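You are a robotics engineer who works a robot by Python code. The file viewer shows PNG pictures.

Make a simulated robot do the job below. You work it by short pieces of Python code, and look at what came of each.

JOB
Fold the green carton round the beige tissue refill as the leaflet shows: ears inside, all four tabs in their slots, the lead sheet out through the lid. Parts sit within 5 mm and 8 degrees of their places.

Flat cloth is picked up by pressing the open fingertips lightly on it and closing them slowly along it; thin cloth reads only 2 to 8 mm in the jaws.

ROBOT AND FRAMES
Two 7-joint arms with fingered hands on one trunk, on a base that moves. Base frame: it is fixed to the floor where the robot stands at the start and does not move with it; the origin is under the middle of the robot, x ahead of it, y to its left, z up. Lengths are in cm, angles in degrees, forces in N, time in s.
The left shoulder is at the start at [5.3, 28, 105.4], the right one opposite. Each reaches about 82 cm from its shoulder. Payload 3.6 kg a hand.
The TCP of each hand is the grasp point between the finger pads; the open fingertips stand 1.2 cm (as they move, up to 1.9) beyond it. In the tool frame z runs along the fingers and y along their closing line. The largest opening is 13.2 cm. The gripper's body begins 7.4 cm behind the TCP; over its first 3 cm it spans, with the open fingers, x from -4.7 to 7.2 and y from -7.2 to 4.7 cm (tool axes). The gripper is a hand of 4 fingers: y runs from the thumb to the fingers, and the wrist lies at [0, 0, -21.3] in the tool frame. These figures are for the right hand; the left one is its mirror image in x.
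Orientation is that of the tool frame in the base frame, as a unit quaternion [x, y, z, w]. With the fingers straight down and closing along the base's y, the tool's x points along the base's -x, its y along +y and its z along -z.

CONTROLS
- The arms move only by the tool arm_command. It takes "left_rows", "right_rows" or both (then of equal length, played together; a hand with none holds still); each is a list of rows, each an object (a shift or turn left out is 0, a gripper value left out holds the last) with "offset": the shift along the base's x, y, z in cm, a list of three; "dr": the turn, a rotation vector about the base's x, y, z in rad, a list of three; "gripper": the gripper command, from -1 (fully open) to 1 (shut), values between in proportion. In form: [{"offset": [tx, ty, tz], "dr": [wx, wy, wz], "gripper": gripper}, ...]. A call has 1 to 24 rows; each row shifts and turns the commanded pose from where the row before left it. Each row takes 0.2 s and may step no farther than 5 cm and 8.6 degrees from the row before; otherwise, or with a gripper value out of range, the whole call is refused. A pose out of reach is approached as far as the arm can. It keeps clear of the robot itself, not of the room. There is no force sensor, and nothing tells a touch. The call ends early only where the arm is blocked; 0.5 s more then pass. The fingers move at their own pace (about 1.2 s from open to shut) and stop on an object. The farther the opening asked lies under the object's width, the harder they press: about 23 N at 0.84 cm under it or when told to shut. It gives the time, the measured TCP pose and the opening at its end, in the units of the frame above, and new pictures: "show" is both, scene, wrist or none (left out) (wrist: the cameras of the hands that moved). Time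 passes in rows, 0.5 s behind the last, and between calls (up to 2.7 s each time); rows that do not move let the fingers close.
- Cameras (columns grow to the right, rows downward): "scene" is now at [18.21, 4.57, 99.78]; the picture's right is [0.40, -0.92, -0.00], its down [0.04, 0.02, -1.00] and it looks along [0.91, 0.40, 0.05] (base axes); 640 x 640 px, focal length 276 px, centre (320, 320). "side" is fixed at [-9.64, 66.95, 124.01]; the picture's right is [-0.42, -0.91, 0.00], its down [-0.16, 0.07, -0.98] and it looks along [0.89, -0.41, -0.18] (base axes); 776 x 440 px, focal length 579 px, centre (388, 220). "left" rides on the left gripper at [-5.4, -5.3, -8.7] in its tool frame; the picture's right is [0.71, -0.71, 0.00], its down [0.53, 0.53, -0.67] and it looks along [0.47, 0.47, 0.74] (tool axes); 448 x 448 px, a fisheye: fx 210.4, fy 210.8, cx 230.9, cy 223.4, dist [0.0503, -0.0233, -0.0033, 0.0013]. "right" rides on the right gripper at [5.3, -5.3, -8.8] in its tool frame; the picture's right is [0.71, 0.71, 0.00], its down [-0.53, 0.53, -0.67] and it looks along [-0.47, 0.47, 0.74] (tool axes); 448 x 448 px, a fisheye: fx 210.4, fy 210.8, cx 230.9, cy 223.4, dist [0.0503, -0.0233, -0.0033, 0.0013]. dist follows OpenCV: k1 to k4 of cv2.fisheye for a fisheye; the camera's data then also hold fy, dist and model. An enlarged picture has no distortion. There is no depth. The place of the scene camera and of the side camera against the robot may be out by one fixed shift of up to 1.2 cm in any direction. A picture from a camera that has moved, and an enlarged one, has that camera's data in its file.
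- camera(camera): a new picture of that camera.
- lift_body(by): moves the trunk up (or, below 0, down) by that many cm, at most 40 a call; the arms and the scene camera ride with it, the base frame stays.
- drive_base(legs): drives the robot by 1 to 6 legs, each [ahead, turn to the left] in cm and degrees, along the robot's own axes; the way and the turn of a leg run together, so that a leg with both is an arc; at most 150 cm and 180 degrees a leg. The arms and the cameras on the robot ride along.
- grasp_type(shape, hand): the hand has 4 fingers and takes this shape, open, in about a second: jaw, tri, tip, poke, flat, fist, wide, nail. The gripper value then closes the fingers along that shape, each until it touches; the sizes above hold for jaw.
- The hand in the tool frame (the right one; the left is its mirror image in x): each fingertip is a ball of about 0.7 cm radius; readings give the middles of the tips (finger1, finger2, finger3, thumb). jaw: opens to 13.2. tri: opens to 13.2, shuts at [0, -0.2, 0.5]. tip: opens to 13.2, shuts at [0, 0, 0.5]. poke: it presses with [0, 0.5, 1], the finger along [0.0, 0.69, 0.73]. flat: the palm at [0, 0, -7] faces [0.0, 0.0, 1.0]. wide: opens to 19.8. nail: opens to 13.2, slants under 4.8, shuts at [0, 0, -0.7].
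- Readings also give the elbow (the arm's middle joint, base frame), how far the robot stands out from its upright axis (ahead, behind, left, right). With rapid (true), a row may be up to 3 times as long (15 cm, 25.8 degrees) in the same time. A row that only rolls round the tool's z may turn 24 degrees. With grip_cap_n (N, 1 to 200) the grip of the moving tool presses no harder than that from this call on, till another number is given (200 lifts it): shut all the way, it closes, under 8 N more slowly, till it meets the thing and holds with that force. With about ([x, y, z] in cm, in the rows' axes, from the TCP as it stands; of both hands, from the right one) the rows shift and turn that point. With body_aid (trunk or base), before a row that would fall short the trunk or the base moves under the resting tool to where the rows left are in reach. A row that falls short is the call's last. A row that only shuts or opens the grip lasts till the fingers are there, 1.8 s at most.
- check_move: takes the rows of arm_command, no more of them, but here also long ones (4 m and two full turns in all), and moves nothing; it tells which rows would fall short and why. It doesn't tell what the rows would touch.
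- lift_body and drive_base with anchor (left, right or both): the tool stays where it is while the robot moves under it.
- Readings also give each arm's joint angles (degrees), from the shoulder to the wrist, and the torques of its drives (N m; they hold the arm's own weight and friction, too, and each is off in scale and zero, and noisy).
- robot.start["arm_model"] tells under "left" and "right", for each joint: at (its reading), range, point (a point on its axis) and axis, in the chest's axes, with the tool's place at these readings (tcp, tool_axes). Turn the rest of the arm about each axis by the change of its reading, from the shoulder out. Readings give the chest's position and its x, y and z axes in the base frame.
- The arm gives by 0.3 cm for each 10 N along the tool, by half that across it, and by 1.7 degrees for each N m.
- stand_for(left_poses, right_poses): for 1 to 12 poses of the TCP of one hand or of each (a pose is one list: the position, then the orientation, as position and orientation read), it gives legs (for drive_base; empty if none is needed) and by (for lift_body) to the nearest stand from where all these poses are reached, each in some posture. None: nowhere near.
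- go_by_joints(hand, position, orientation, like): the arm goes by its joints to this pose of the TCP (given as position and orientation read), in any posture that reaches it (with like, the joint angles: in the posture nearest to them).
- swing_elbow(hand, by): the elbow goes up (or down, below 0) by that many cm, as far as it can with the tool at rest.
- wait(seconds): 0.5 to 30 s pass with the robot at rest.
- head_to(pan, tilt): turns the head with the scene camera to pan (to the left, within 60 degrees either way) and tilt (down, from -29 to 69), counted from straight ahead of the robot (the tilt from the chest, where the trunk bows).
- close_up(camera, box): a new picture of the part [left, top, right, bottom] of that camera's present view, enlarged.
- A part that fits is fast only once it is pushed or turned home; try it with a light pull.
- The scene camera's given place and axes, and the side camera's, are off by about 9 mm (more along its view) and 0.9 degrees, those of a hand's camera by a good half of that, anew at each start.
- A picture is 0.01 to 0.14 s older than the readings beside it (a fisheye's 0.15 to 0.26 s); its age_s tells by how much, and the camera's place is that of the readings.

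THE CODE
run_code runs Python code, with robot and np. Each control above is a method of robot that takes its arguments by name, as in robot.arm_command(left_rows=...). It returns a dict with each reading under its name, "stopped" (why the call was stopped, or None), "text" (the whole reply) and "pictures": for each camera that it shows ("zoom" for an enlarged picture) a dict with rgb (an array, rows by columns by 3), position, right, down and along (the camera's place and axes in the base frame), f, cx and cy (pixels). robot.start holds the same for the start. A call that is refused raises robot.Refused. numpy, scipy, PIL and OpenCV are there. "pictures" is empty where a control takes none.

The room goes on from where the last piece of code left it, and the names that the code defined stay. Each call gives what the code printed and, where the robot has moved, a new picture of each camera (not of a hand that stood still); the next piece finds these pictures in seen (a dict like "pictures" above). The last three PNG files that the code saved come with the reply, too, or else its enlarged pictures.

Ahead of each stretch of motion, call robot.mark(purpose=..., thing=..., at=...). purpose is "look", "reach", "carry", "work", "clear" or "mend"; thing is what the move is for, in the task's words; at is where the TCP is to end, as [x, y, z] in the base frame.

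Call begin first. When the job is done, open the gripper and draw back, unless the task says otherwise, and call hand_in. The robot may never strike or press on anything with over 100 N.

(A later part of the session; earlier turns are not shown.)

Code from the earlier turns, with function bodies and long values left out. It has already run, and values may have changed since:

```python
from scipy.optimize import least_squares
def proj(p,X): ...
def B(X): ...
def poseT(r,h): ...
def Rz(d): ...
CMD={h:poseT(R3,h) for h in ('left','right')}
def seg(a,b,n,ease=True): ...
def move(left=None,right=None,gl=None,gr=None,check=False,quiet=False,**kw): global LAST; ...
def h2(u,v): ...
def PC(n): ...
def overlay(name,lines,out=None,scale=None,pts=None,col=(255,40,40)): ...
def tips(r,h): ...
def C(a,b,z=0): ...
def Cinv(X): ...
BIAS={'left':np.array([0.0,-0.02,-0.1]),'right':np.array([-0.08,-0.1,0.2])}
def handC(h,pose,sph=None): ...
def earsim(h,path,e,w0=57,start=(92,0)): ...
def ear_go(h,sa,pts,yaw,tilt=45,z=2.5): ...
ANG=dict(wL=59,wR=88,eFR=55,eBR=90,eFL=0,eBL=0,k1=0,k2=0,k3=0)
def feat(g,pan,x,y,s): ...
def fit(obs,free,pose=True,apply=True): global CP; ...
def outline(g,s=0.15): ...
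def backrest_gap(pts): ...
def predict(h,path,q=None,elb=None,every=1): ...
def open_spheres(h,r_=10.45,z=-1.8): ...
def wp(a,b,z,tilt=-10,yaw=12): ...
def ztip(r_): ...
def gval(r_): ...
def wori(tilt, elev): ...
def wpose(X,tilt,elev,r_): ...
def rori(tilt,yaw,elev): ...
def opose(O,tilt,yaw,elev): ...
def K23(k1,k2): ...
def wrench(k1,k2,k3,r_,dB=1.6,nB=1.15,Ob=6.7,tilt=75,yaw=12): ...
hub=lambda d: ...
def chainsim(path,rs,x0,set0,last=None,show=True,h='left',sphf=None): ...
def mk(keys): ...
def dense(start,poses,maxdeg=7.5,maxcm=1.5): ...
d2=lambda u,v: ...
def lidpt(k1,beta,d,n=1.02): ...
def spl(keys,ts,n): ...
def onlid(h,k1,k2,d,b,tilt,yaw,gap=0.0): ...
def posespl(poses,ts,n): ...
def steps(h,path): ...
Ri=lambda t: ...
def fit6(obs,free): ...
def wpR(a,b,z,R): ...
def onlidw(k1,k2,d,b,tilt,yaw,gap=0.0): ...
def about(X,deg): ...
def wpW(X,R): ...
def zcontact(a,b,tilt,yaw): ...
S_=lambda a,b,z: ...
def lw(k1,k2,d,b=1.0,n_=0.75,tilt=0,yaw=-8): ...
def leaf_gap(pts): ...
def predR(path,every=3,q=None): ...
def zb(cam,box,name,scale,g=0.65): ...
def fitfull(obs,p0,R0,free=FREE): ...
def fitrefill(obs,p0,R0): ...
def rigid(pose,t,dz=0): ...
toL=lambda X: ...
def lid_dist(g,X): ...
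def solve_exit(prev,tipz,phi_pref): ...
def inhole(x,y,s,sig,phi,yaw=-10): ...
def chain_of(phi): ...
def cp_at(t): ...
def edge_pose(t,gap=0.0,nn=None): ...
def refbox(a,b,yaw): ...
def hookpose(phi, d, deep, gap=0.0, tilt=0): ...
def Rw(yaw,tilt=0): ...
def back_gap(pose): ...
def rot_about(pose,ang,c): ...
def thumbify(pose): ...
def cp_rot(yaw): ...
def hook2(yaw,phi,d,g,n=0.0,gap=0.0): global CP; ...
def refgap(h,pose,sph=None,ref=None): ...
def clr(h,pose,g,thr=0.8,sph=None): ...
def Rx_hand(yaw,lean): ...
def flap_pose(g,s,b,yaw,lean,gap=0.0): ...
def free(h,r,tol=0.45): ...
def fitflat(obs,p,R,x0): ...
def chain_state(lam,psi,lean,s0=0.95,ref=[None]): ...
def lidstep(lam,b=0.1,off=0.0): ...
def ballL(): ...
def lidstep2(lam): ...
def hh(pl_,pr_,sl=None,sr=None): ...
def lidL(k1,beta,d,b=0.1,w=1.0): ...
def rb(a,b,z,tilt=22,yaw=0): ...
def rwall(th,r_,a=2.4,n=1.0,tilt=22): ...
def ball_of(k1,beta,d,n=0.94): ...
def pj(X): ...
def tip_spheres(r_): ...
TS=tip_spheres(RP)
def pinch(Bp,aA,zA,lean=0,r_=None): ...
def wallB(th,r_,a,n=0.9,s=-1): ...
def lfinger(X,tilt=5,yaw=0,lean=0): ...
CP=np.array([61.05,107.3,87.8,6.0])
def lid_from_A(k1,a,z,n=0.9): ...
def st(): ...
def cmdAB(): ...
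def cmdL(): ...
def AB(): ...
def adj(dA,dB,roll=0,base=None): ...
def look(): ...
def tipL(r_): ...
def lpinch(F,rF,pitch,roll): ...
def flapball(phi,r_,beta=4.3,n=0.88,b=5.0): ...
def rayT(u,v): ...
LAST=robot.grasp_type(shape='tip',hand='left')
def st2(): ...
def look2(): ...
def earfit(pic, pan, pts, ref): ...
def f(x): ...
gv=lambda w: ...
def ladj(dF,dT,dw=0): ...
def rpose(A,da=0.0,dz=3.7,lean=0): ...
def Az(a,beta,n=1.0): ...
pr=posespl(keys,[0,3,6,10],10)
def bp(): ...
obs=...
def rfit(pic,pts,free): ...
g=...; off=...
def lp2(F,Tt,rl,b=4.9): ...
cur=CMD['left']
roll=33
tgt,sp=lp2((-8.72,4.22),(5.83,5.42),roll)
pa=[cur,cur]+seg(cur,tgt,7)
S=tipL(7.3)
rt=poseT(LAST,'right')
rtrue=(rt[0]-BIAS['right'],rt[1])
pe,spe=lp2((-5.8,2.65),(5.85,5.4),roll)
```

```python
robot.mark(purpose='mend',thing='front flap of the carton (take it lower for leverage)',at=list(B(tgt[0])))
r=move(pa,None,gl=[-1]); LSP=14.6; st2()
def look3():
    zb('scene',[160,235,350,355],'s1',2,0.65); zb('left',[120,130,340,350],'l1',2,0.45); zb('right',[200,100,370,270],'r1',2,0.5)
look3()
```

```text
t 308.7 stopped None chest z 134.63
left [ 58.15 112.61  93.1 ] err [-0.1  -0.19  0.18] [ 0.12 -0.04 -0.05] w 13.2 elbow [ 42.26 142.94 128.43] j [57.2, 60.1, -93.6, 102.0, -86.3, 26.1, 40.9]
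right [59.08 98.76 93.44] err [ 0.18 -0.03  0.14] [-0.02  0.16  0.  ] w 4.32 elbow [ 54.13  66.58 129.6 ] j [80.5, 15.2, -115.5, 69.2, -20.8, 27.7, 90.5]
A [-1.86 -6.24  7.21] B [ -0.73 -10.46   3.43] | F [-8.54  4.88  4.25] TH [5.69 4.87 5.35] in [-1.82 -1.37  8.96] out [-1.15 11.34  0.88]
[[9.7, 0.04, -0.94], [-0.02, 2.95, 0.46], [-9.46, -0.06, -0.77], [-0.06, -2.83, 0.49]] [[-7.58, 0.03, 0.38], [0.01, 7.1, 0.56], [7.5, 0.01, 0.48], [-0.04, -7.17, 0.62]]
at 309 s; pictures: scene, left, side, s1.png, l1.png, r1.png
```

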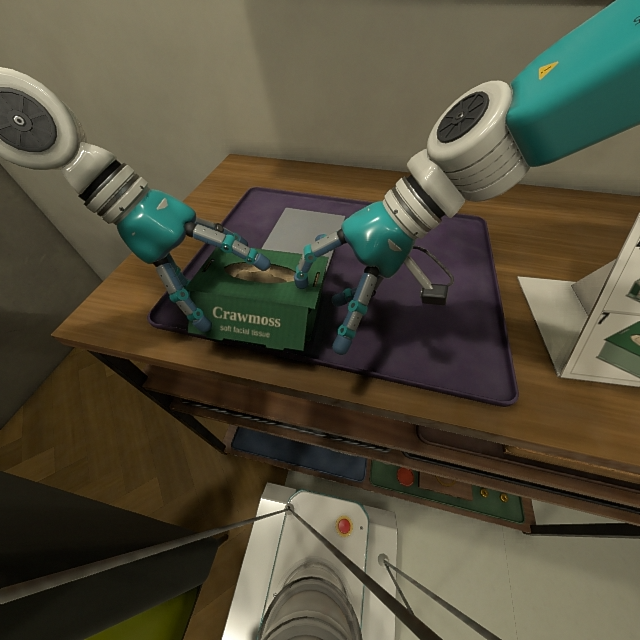

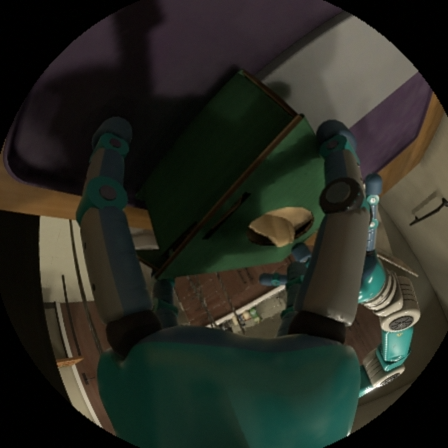

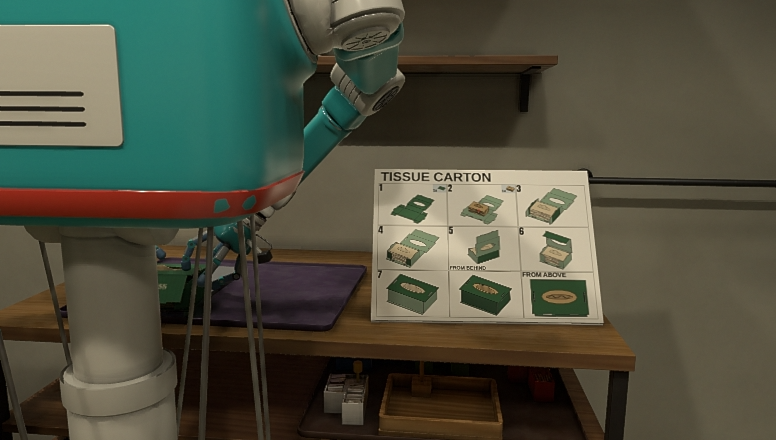

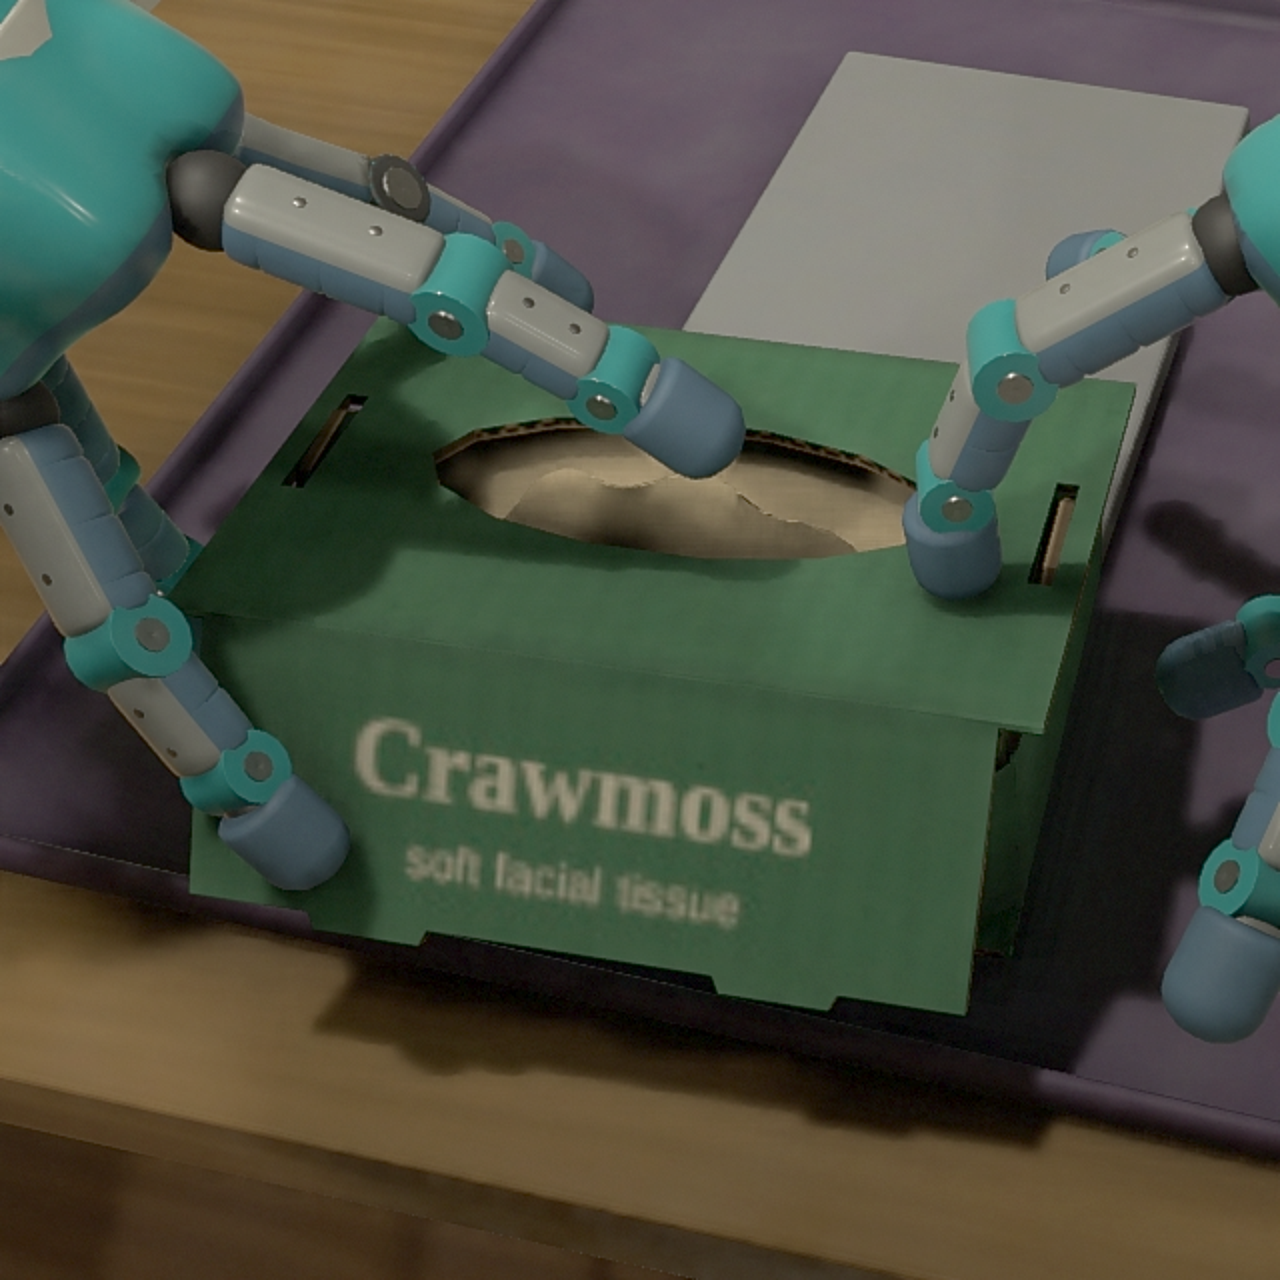

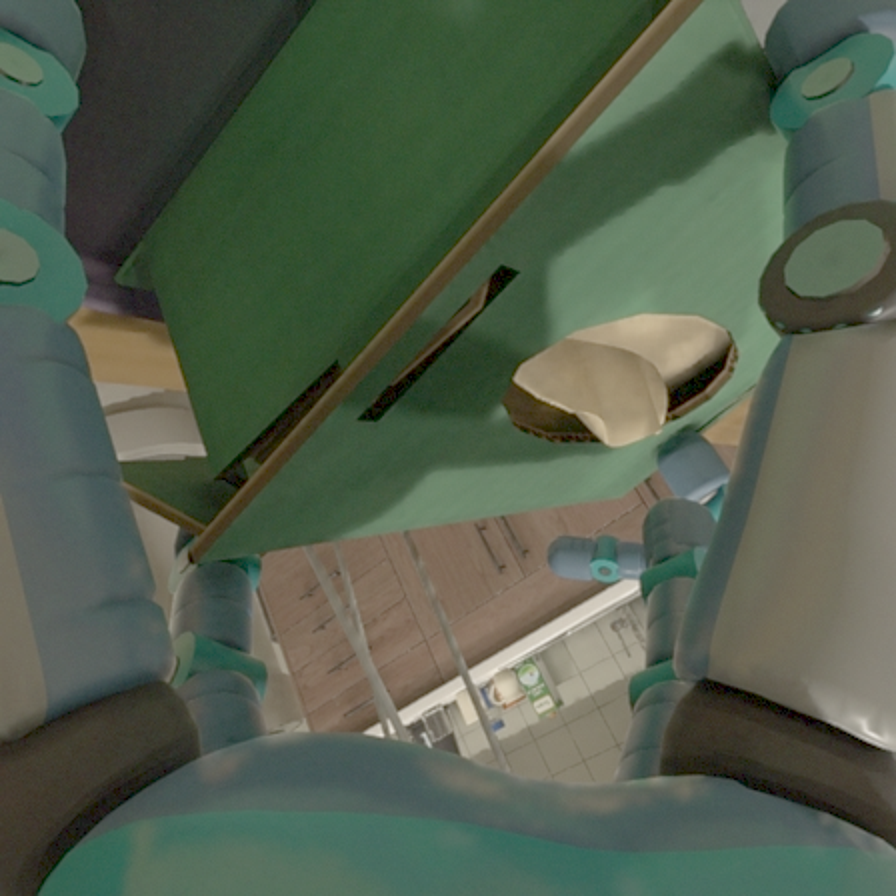

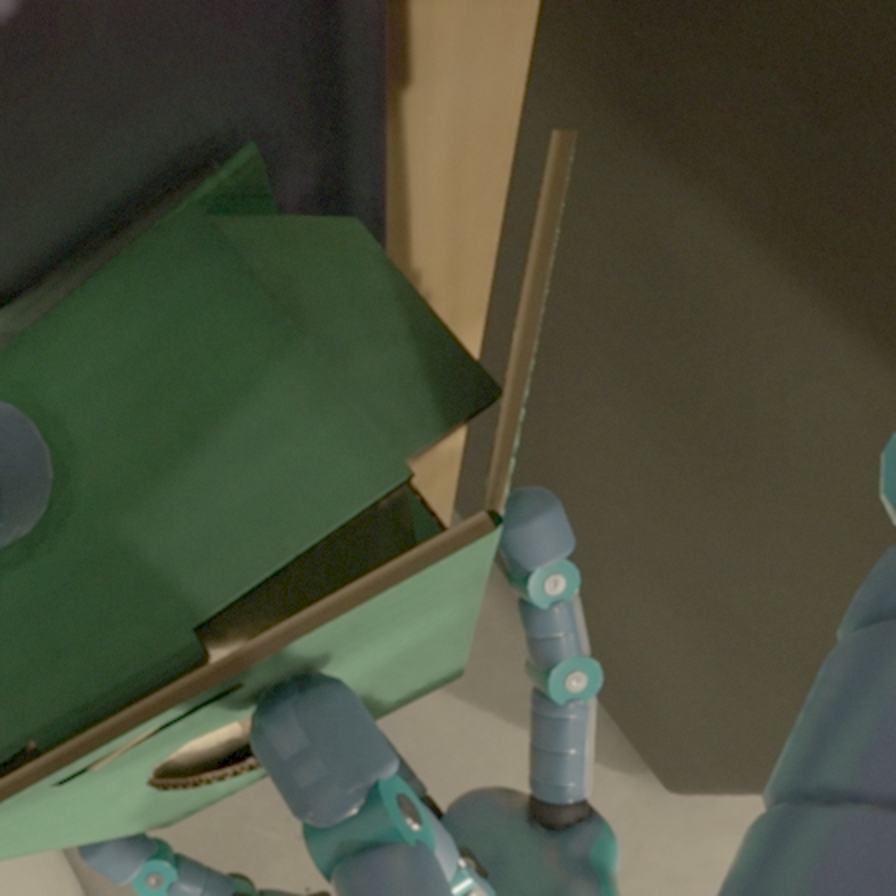

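```python
cur=CMD['left']; tgt,sp=lp2((-8.0,4.02),(5.8,5.42),roll); print(sp)
n=7; cr=CMD['right']; tr=(cr[0]+[0,0,0.22],cr[1])
w0=LSP-1.4; w1=sp-1.4
robot.mark(purpose='work',thing='front flap of the carton (fold down over the front ears)',at=list(B(tgt[0])))
r=move(seg(cur,tgt,n),seg(cr,tr,n),gl=[None,gv((w0+w1)/2),None,None,gv(w1),None,None]); LSP=sp; st2(); look3()
```

```text
13.870832707519762
t 310.5 stopped None chest z 134.63
left [ 58.47 112.62  93.06] err [-0.12 -0.19  0.24] [-0.05  0.15 -0.  ] w 12.94 elbow [ 42.26 142.94 128.43] j [57.1, 60.0, -93.8, 102.0, -87.6, 25.3, 41.7]
right [58.79 98.76 93.69] err [-0.11 -0.03  0.17] [-0.02  0.16  0.  ] w 4.39 elbow [ 54.07  66.39 129.38] j [80.8, 15.5, -115.5, 69.7, -20.8, 27.5, 90.6]
A [-2.11 -6.34  7.33] B [ -1.02 -10.45   3.68] | F [-7.93  4.68  4.07] TH [5.62 4.78 5.38] in [-1.55 -1.37  8.93] out [-0.77 11.33  0.83]
[[9.7, 0.04, -0.94], [-0.02, 2.78, 0.48], [-9.46, -0.06, -0.77], [-0.06, -2.83, 0.49]] [[-7.58, 0.03, 0.38], [0.14, 6.83, 0.71], [7.5, 0.01, 0.48], [0.03, -6.78, 0.68]]
at 311 s; pictures: scene, side, s1.png, l1.png, r1.png
```

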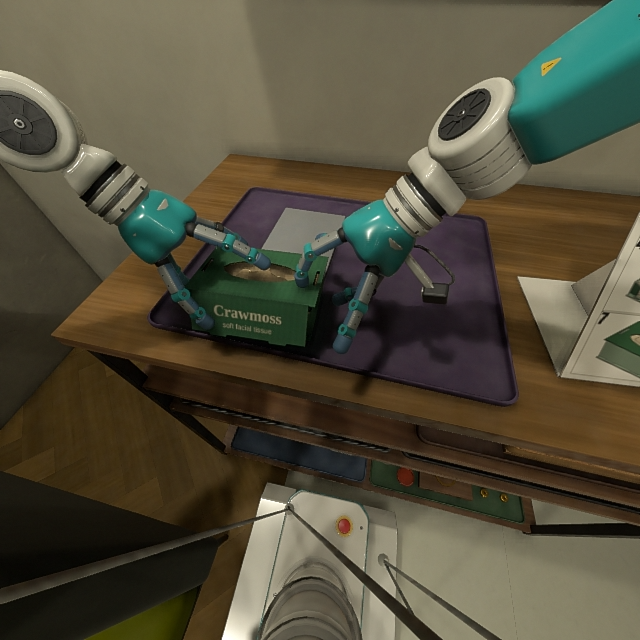

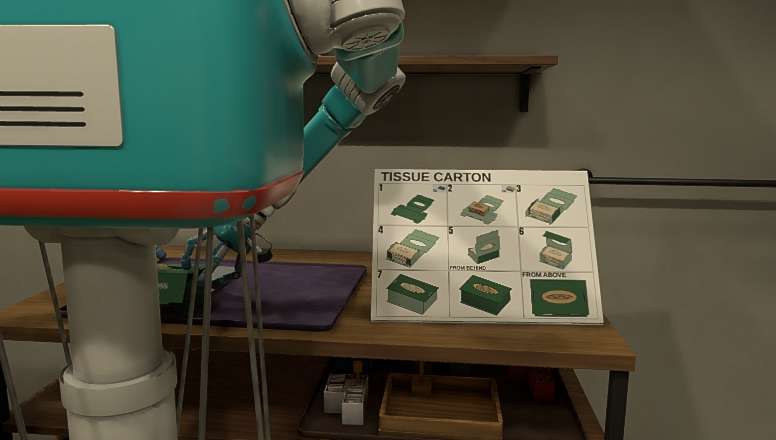

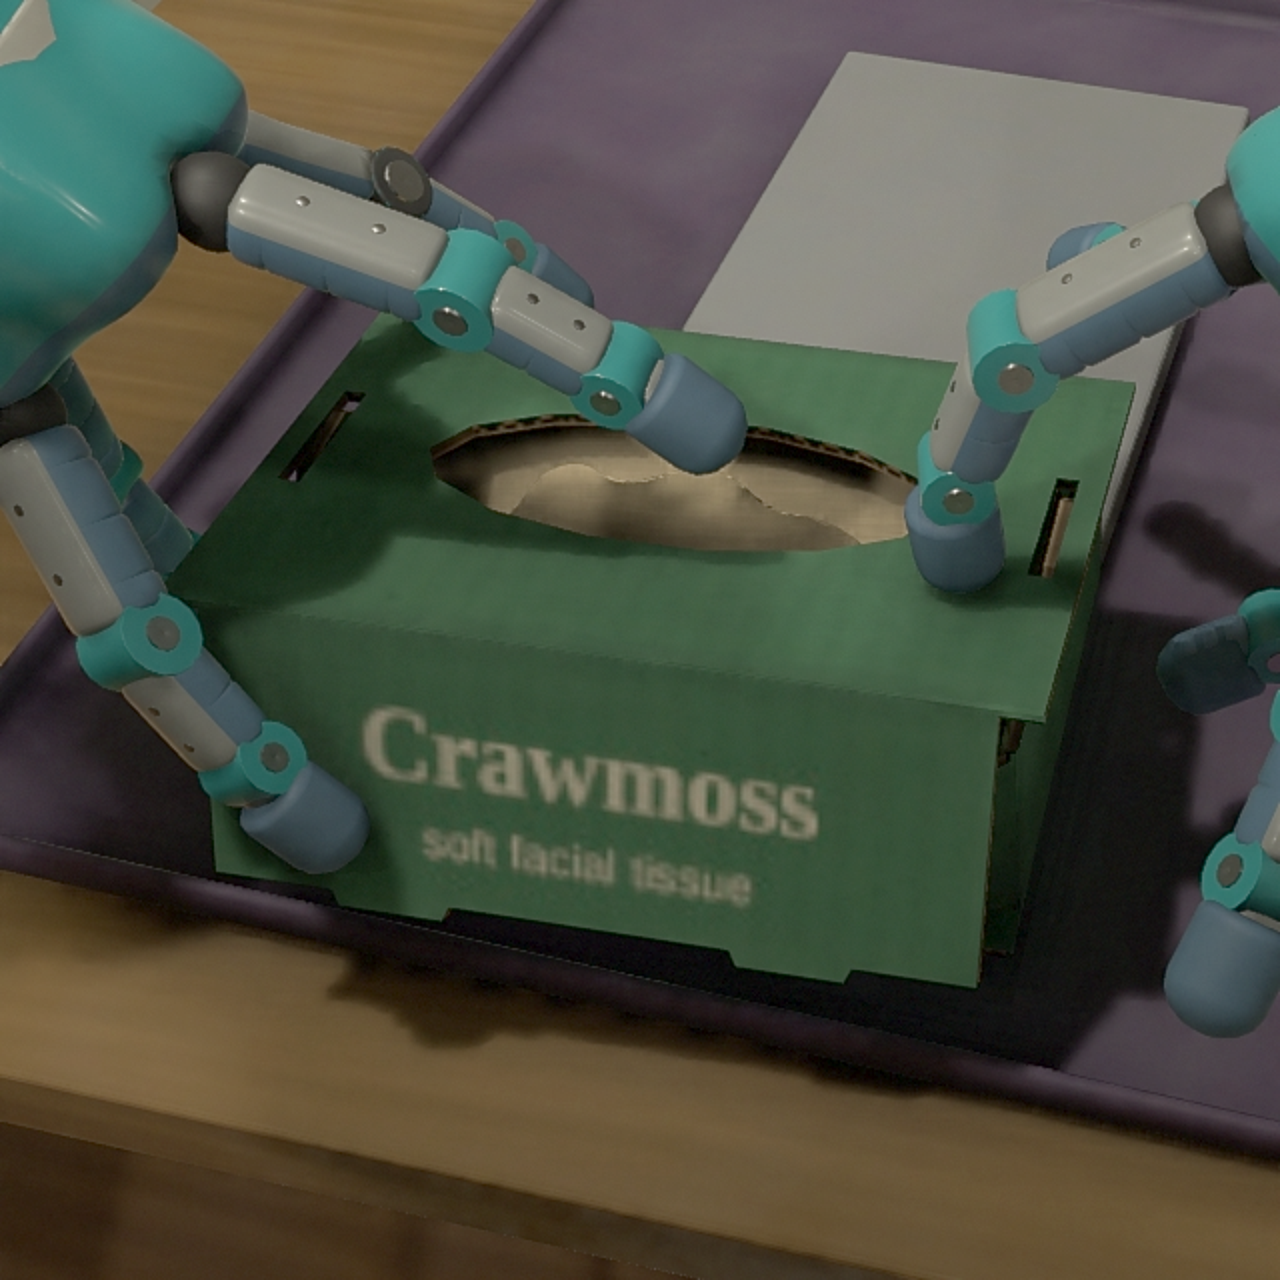

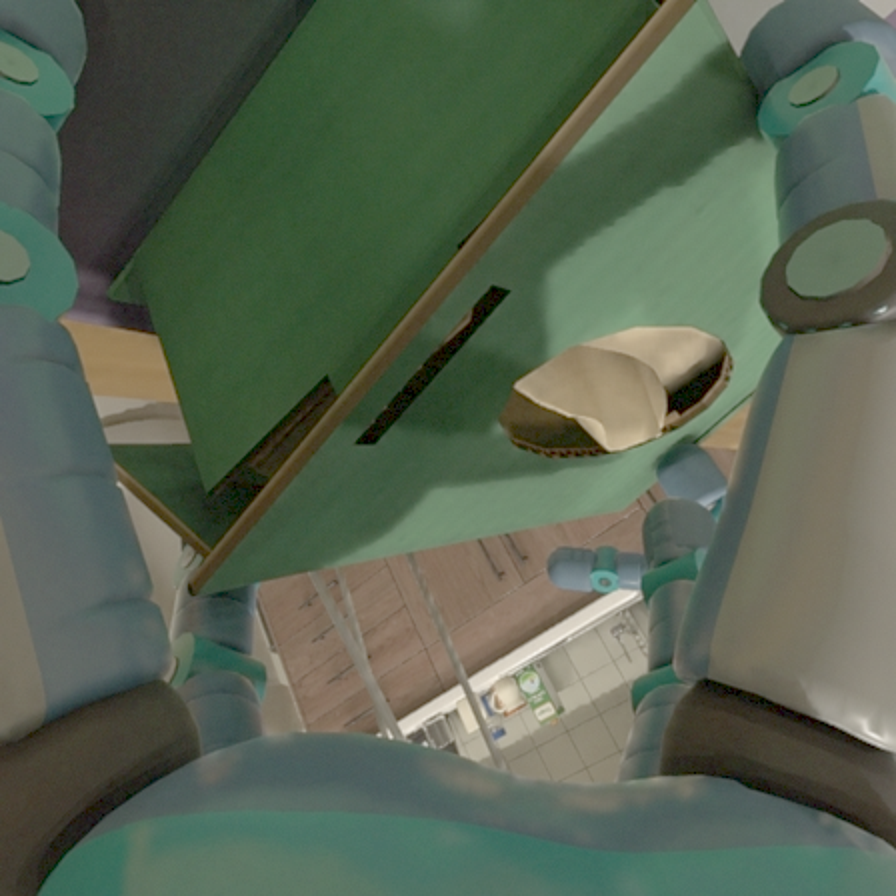

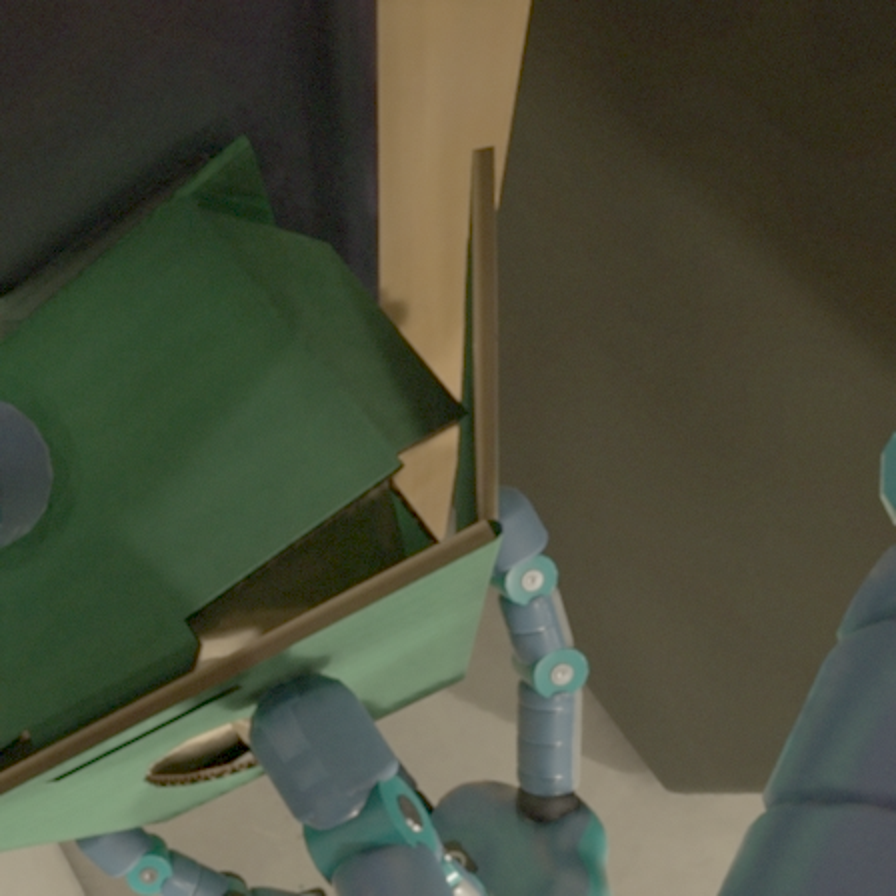

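```python
ANG.update(k2=83,k3=60,eFR=57,eFL=57)
obs=[('s1','lid',10.47,-8.42,-0.15,1045,716),('s1','lid',-0.05,-8.42,-0.15,1135,382),
('s1','flap',5.39,-7.62,-0.15,977,988),('s1','flap',5.39,7.62,-0.15,215,870),('s1','flap',5.39,2.7,-0.15,449,909),('s1','flap',5.39,-2.7,-0.15,728,950),
('s1','base',-5.91,-7.72,-0.15,1013,953),('s1','lid',6.76,7.84,-0.15,278,478),('s1','lid',3.75,7.84,-0.15,346,392),('s1','lid',6.76,-7.84,-0.15,1052,578),('s1','lid',3.75,-7.84,-0.15,1078,481)]
fit(obs,['k1','k2','k3']); bp(); st2()
g,off=rfit('r1',[('wR',-4.86,5.38,-0.15,401,464),('wR',-1.43,5.38,-0.15,185,621),('eFR',3.0,0.58,-0.15,328,242),('eFR',3.0,4.5,-0.15,466,411),('base',-5.91,-7.72,-0.15,244,135),('lid',10.47,-8.42,-0.15,498,536),('lid',10.47,8.42,-0.15,467,675),('lid',6.76,-7.84,-0.15,238,687),('lid',3.75,-7.84,-0.15,53,779),('flap',5.39,-7.62,-0.15,494,147)],['k2','k3','eFR'])
overlay('s1',outline(ANG,-0.15),out='a',scale=2)
```

```text
pose [ 59.88 107.57  87.8    3.1 ] {'k1': 89.4, 'k2': 83.8, 'k3': 61.3} res [3.1 1.2 0.9 1.5 2.  2.8 1.5 3.1 3.2 1.  1.6]
beta 6.9 phi 54.5
A [-2.15 -6.39  7.33] B [ -1.09 -10.51   3.68] | F [-7.88  4.67  4.07] TH [5.66 4.68 5.38] in [-1.56 -1.42  8.93] out [-0.68 11.27  0.83]
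[[9.7, 0.04, -0.94], [-0.02, 2.78, 0.48], [-9.46, -0.06, -0.77], [-0.06, -2.83, 0.49]] [[-7.58, 0.03, 0.38], [0.14, 6.83, 0.71], [7.5, 0.01, 0.48], [0.03, -6.78, 0.68]]
off [-0.12 -0.04  0.16] {'k2': np.float64(83.2), 'k3': np.float64(64.2), 'eFR': np.float64(59.5)} beta 7.4 phi 56.8 [1.6 3.8 2.5 3.6 5.6 2.8 2.3 5.7 6.9 0.8]
at 311 s; pictures: a.png
```

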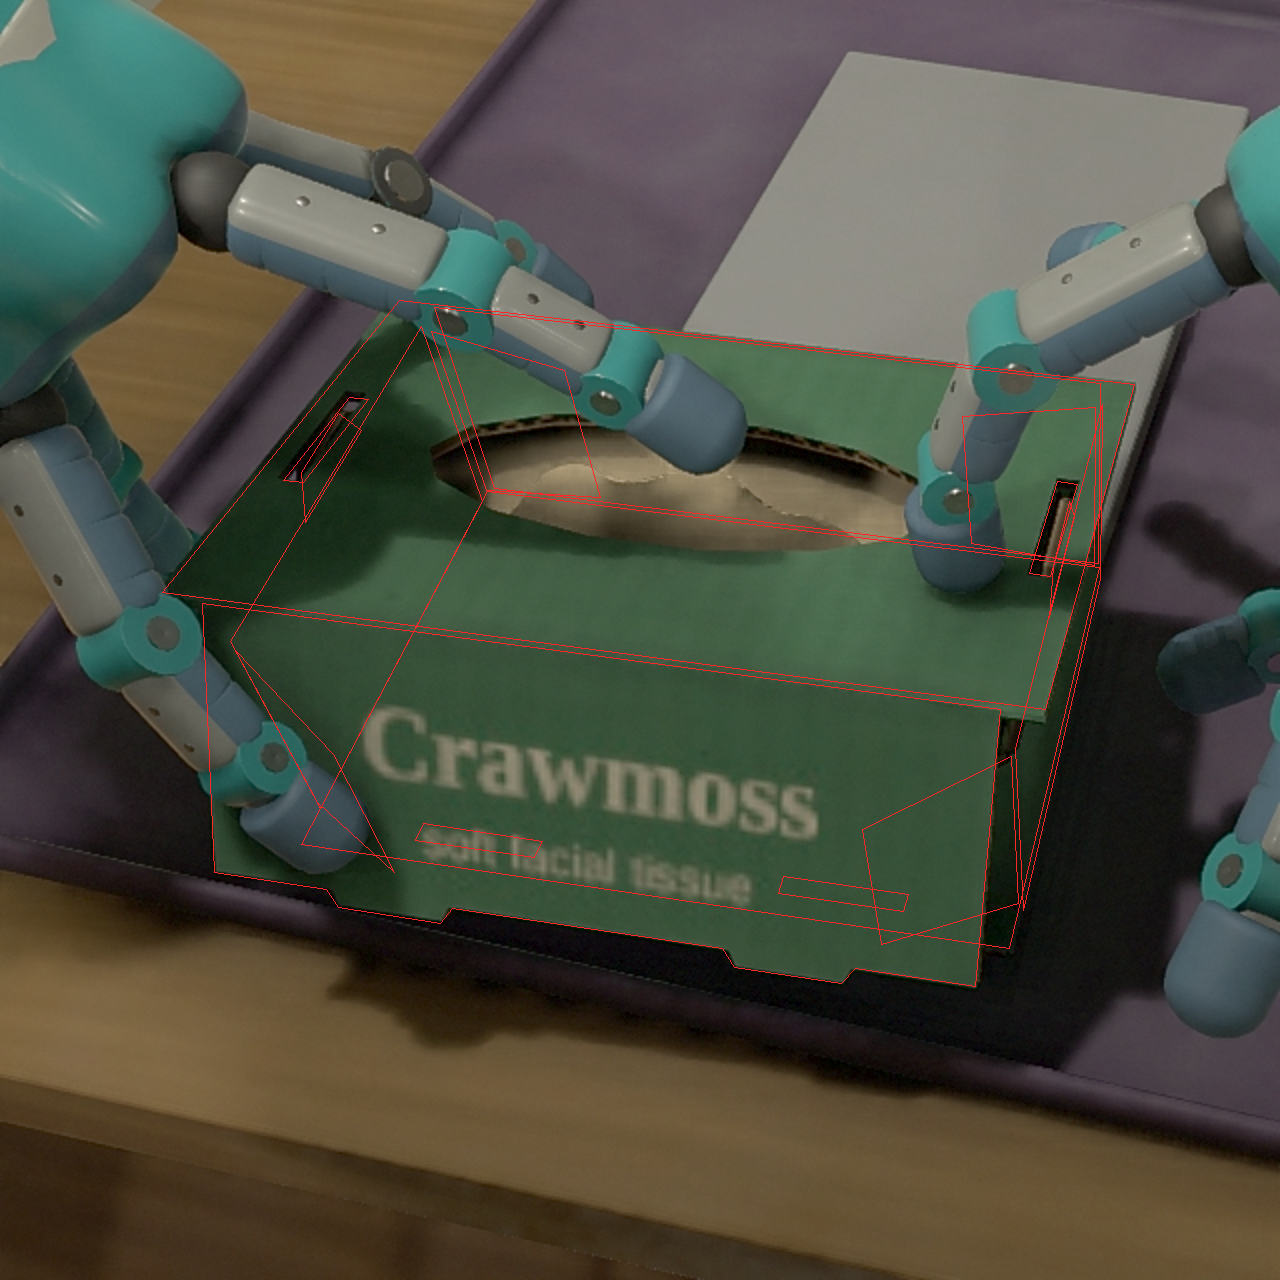

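```python
def lcmd():
    p,R=CMD['left']; return [Cinv(p+BIAS['left']+R@[0,s*LSP/2,0.5]).round(2) for s in (1,-1)]
Fc,Tc=lcmd(); print(Fc,Tc); bL=float((Fc[1]+Tc[1])/2)
cur=CMD['left']; k1_,_=lp2((-7.36,3.57),(Tc[0],5.42),roll,bL); tgt,sp=lp2((-6.78,3.08),(Tc[0],5.42),roll,bL); print(sp)
n=10; cr=CMD['right']; tr=(cr[0]+[0,0,-0.2],cr[1])
w0=LSP-1.4; w1=sp-1.4; gl=[None]*n
for k,i in enumerate((1,4,7)): gl[i]=gv(w0+(w1-w0)*(k+1)/3)
r=move(posespl([cur,k1_,tgt],[0,5,10],n),seg(cr,tr,n),gl=gl); LSP=sp; st2(); look3()
```

```text
[-7.96  4.9   4.02] [5.84 4.79 5.42]
12.835108102388544
t 312.9 stopped None chest z 134.62
left [ 59.   112.69  92.5 ] err [-0.14 -0.16  0.16] [-0.1   0.26 -0.12] w 12.6 elbow [ 42.14 142.67 127.91] j [57.2, 59.9, -96.0, 102.7, -96.7, 20.3, 47.7]
right [58.99 98.84 93.35] err [0.09 0.05 0.03] [-0.    0.12  0.11] w 4.39 elbow [ 54.27  66.55 129.01] j [80.5, 15.3, -115.5, 69.2, -20.8, 27.6, 90.5]
A [-1.95 -6.31  6.99] B [ -0.87 -10.43   3.34] | F [-6.72  4.8   3.07] TH [5.87 4.78 5.19] in [-1.28 -1.38  8.33] out [ 0.17 11.3   0.31]
[[9.7, 0.04, -0.94], [-0.02, 2.78, 0.48], [-9.46, -0.06, -0.77], [-0.06, -2.83, 0.49]] [[-7.58, 0.03, 0.38], [0.03, 6.31, 0.64], [7.5, 0.01, 0.48], [-0.06, -6.46, 0.76]]
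at 313 s; pictures: scene, left, side, s1.png, l1.png, r1.png
```

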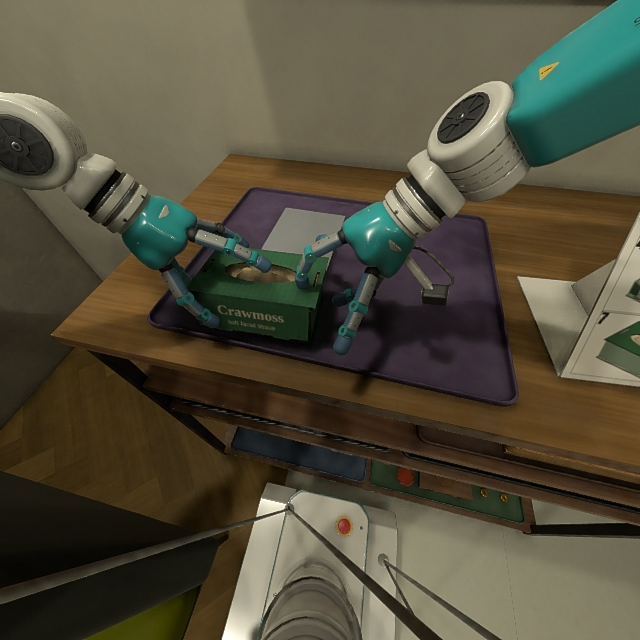

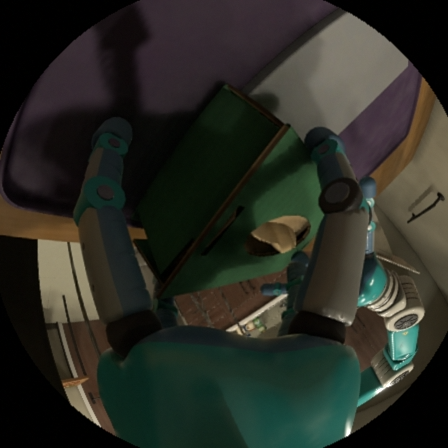

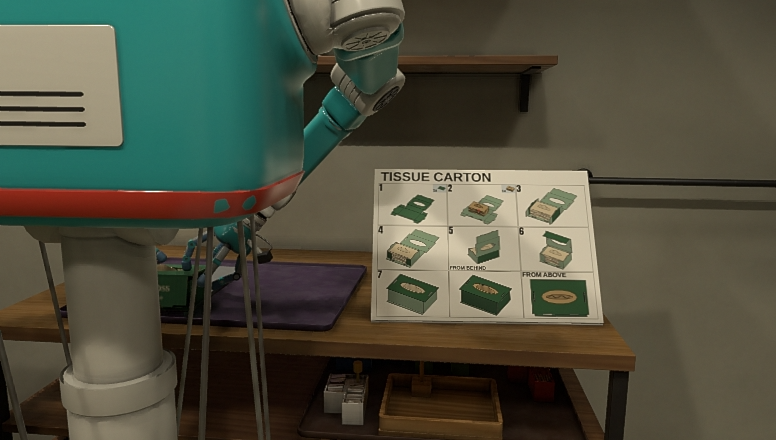

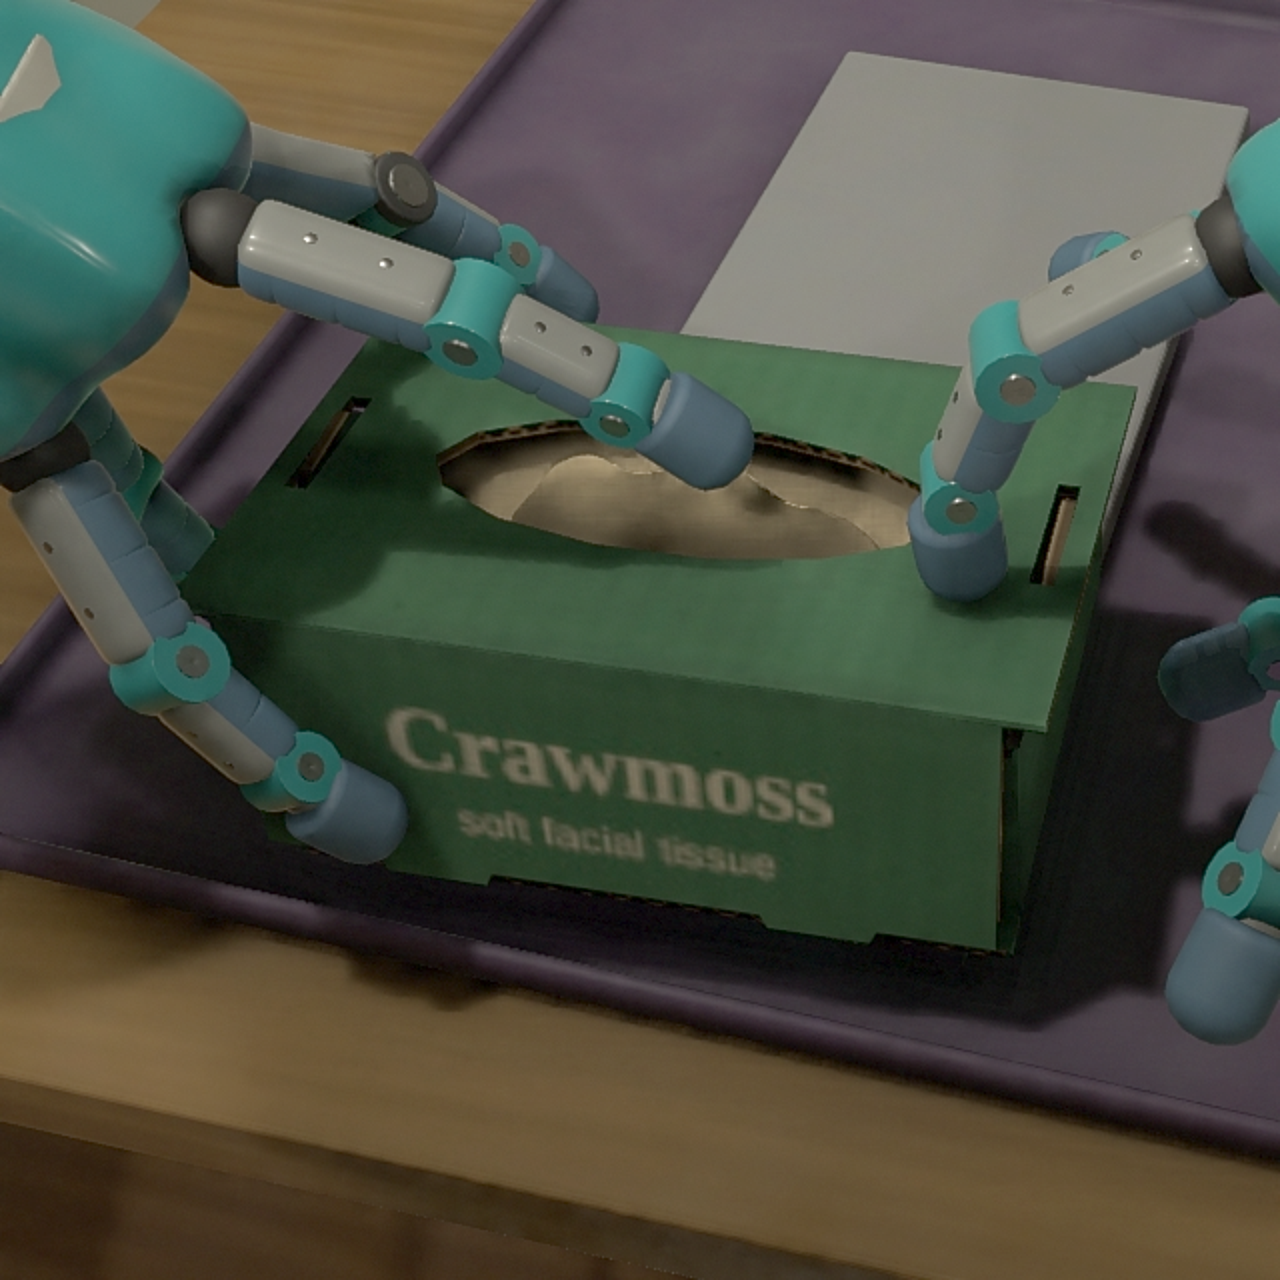

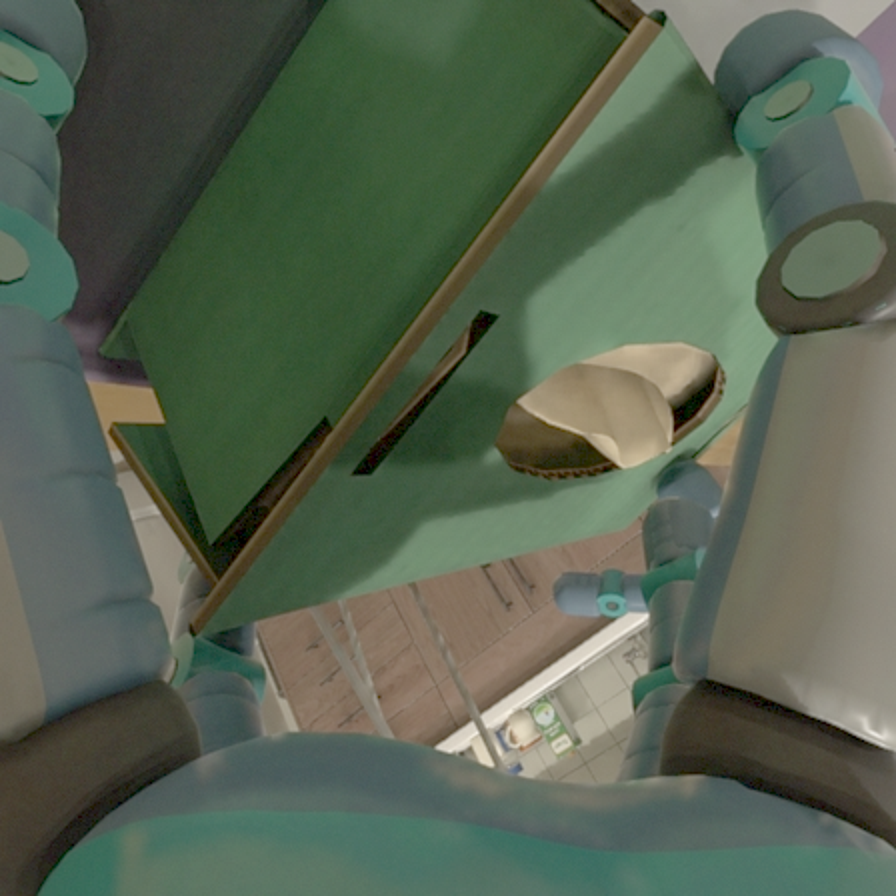

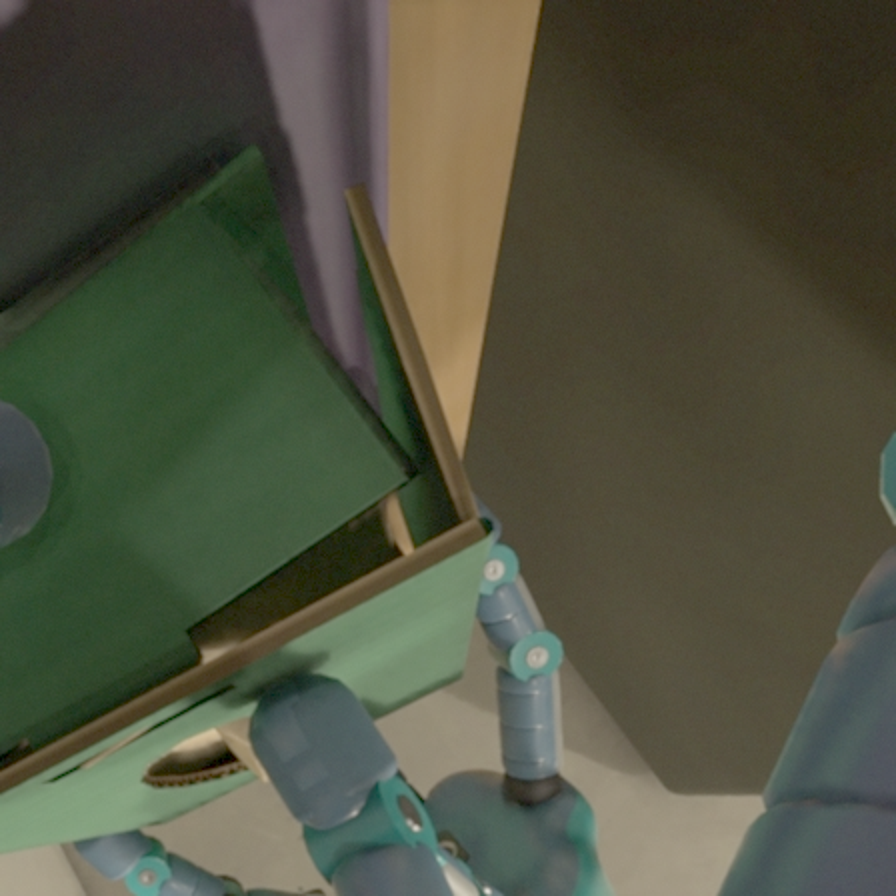

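```python
ANG.update(k2=85,k3=81,eFR=77,eFL=77)
obs=[('s1','lid',10.47,-8.42,-0.15,1046,725),('s1','lid',-0.05,-8.42,-0.15,1136,387),
('s1','flap',5.39,-7.62,-0.15,996,950),('s1','flap',5.39,7.62,-0.15,266,839),('s1','flap',5.39,2.7,-0.15,492,876),('s1','flap',5.39,-2.7,-0.15,759,914),
('s1','base',-5.91,-7.72,-0.15,1014,953),('s1','lid',6.76,7.84,-0.15,286,486),('s1','lid',3.75,7.84,-0.15,352,397),('s1','lid',6.76,-7.84,-0.15,1053,586),('s1','lid',3.75,-7.84,-0.15,1080,487)]
fit(obs,['k1','k2','k3']); bp(); st2(); print(lcmd())
g,off=rfit('r1',[('wR',-4.86,5.38,-0.15,411,477),('wR',-1.43,5.38,-0.15,187,631),('base',-5.91,-7.72,-0.15,257,145),('lid',10.47,-8.42,-0.15,487,537),('lid',10.47,8.42,-0.15,463,676),('lid',6.76,-7.84,-0.15,232,687),('lid',3.75,-7.84,-0.15,46,781),('flap',5.39,-7.62,-0.15,363,186)],['k1','k2','k3'])
overlay('r1',[[np.array(x)+Rz(CP[3])@off for x in l] for l in outline(g,-0.15)],out='a',scale=2)
```

```text
pose [ 59.91 107.51  87.8    2.89] {'k1': 90.3, 'k2': 83.7, 'k3': 79.5} res [2.  0.6 0.5 1.2 1.8 2.9 1.1 0.4 1.9 0.8 1.5]
beta 6.0 phi 73.6
A [-1.95 -6.27  6.99] B [ -0.86 -10.38   3.34] | F [-6.77  4.83  3.07] TH [5.83 4.86 5.19] in [-1.3  -1.33  8.33] out [ 0.1  11.36  0.31]
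[[9.7, 0.04, -0.94], [-0.02, 2.78, 0.48], [-9.46, -0.06, -0.77], [-0.06, -2.83, 0.49]] [[-7.58, 0.03, 0.38], [0.03, 6.31, 0.64], [7.5, 0.01, 0.48], [-0.06, -6.46, 0.76]]
[array([-6.82,  4.88,  3.08]), array([5.8 , 4.92, 5.42])]
off [-0.1  -0.03  0.01] {'k1': np.float64(89.4), 'k2': np.float64(84.7), 'k3': np.float64(80.2)} beta 5.9 phi 74.4 [2.1 2.4 2.2 2.7 1.9 3.  2.3 0.6]
at 313 s; pictures: a.png
```

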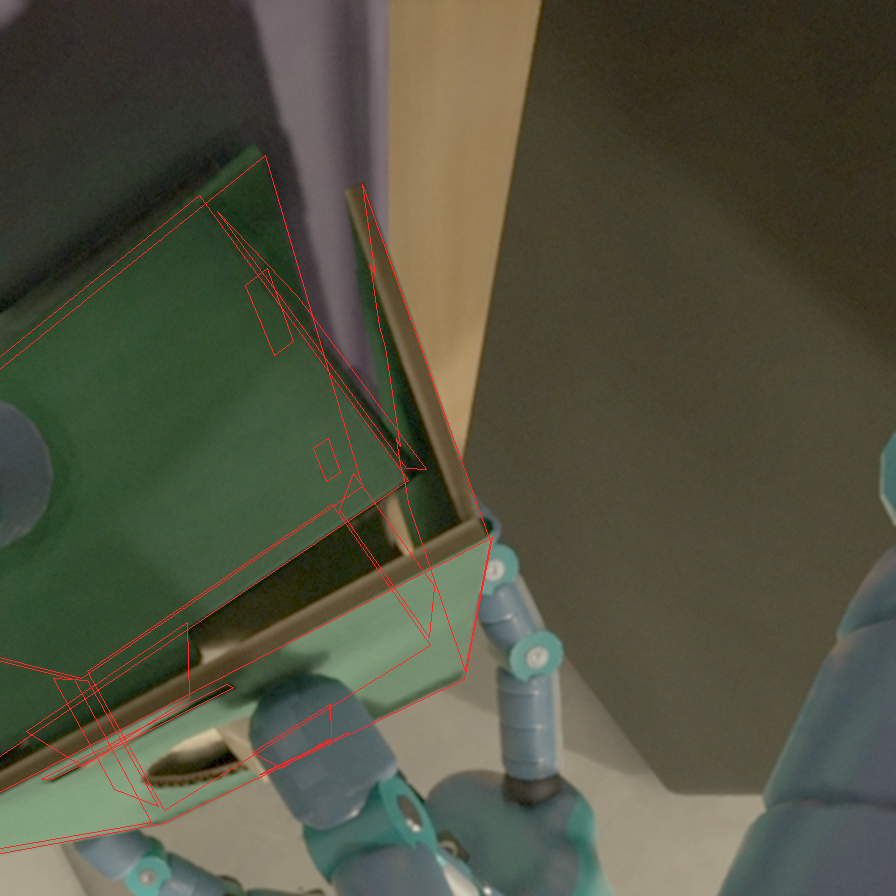

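```python
Fc,Tc=lcmd(); bL=float((Fc[1]+Tc[1])/2)
cur=CMD['left']; k1_,_=lp2((-6.27,2.8),(Tc[0],5.45),roll,bL); tgt,sp=lp2((-5.68,2.66),(Tc[0],5.5),roll,bL); print(sp)
n=10; cr=CMD['right']; tr=(cr[0]+[0,0,-0.22],cr[1])
w0=LSP-1.4; w1=sp-1.4; gl=[None]*n
for k,i in enumerate((1,4,7)): gl[i]=gv(w0+(w1-w0)*(k+1)/3)
robot.mark(purpose='work',thing='front flap of the carton (upright, tabs over their slots)',at=list(B(tgt[0])))
r=move(posespl([cur,k1_,tgt],[0,5,10],n),seg(cr,tr,n),gl=gl); LSP=sp; st2(); look3()
```

```text
11.82607289001721
t 315.2 stopped None chest z 134.62
left [ 59.45 112.66  92.19] err [-0.24 -0.22  0.02] [0.12 0.22 0.03] w 11.65 elbow [ 41.93 142.78 127.53] j [55.6, 59.8, -94.9, 103.0, -106.1, 19.0, 53.8]
right [59.02 98.7  93.21] err [ 0.12 -0.09  0.11] [-0.    0.12  0.11] w 4.39 elbow [ 54.05  66.85 129.18] j [80.2, 15.2, -115.5, 68.8, -20.9, 27.8, 90.3]
A [-1.94 -6.4   6.85] B [ -0.85 -10.52   3.2 ] | F [-5.86  4.82  2.48] TH [5.69 4.8  5.21] in [-1.08 -1.4   7.95] out [ 0.81 11.32  0.08]
[[9.7, 0.04, -0.94], [-0.02, 2.78, 0.48], [-9.46, -0.06, -0.77], [-0.06, -2.83, 0.49]] [[-7.58, 0.03, 0.38], [0.0, 5.95, 0.62], [7.5, 0.01, 0.48], [-0.02, -5.92, 0.7]]
at 315 s; pictures: scene, left, side, s1.png, l1.png, r1.png
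```

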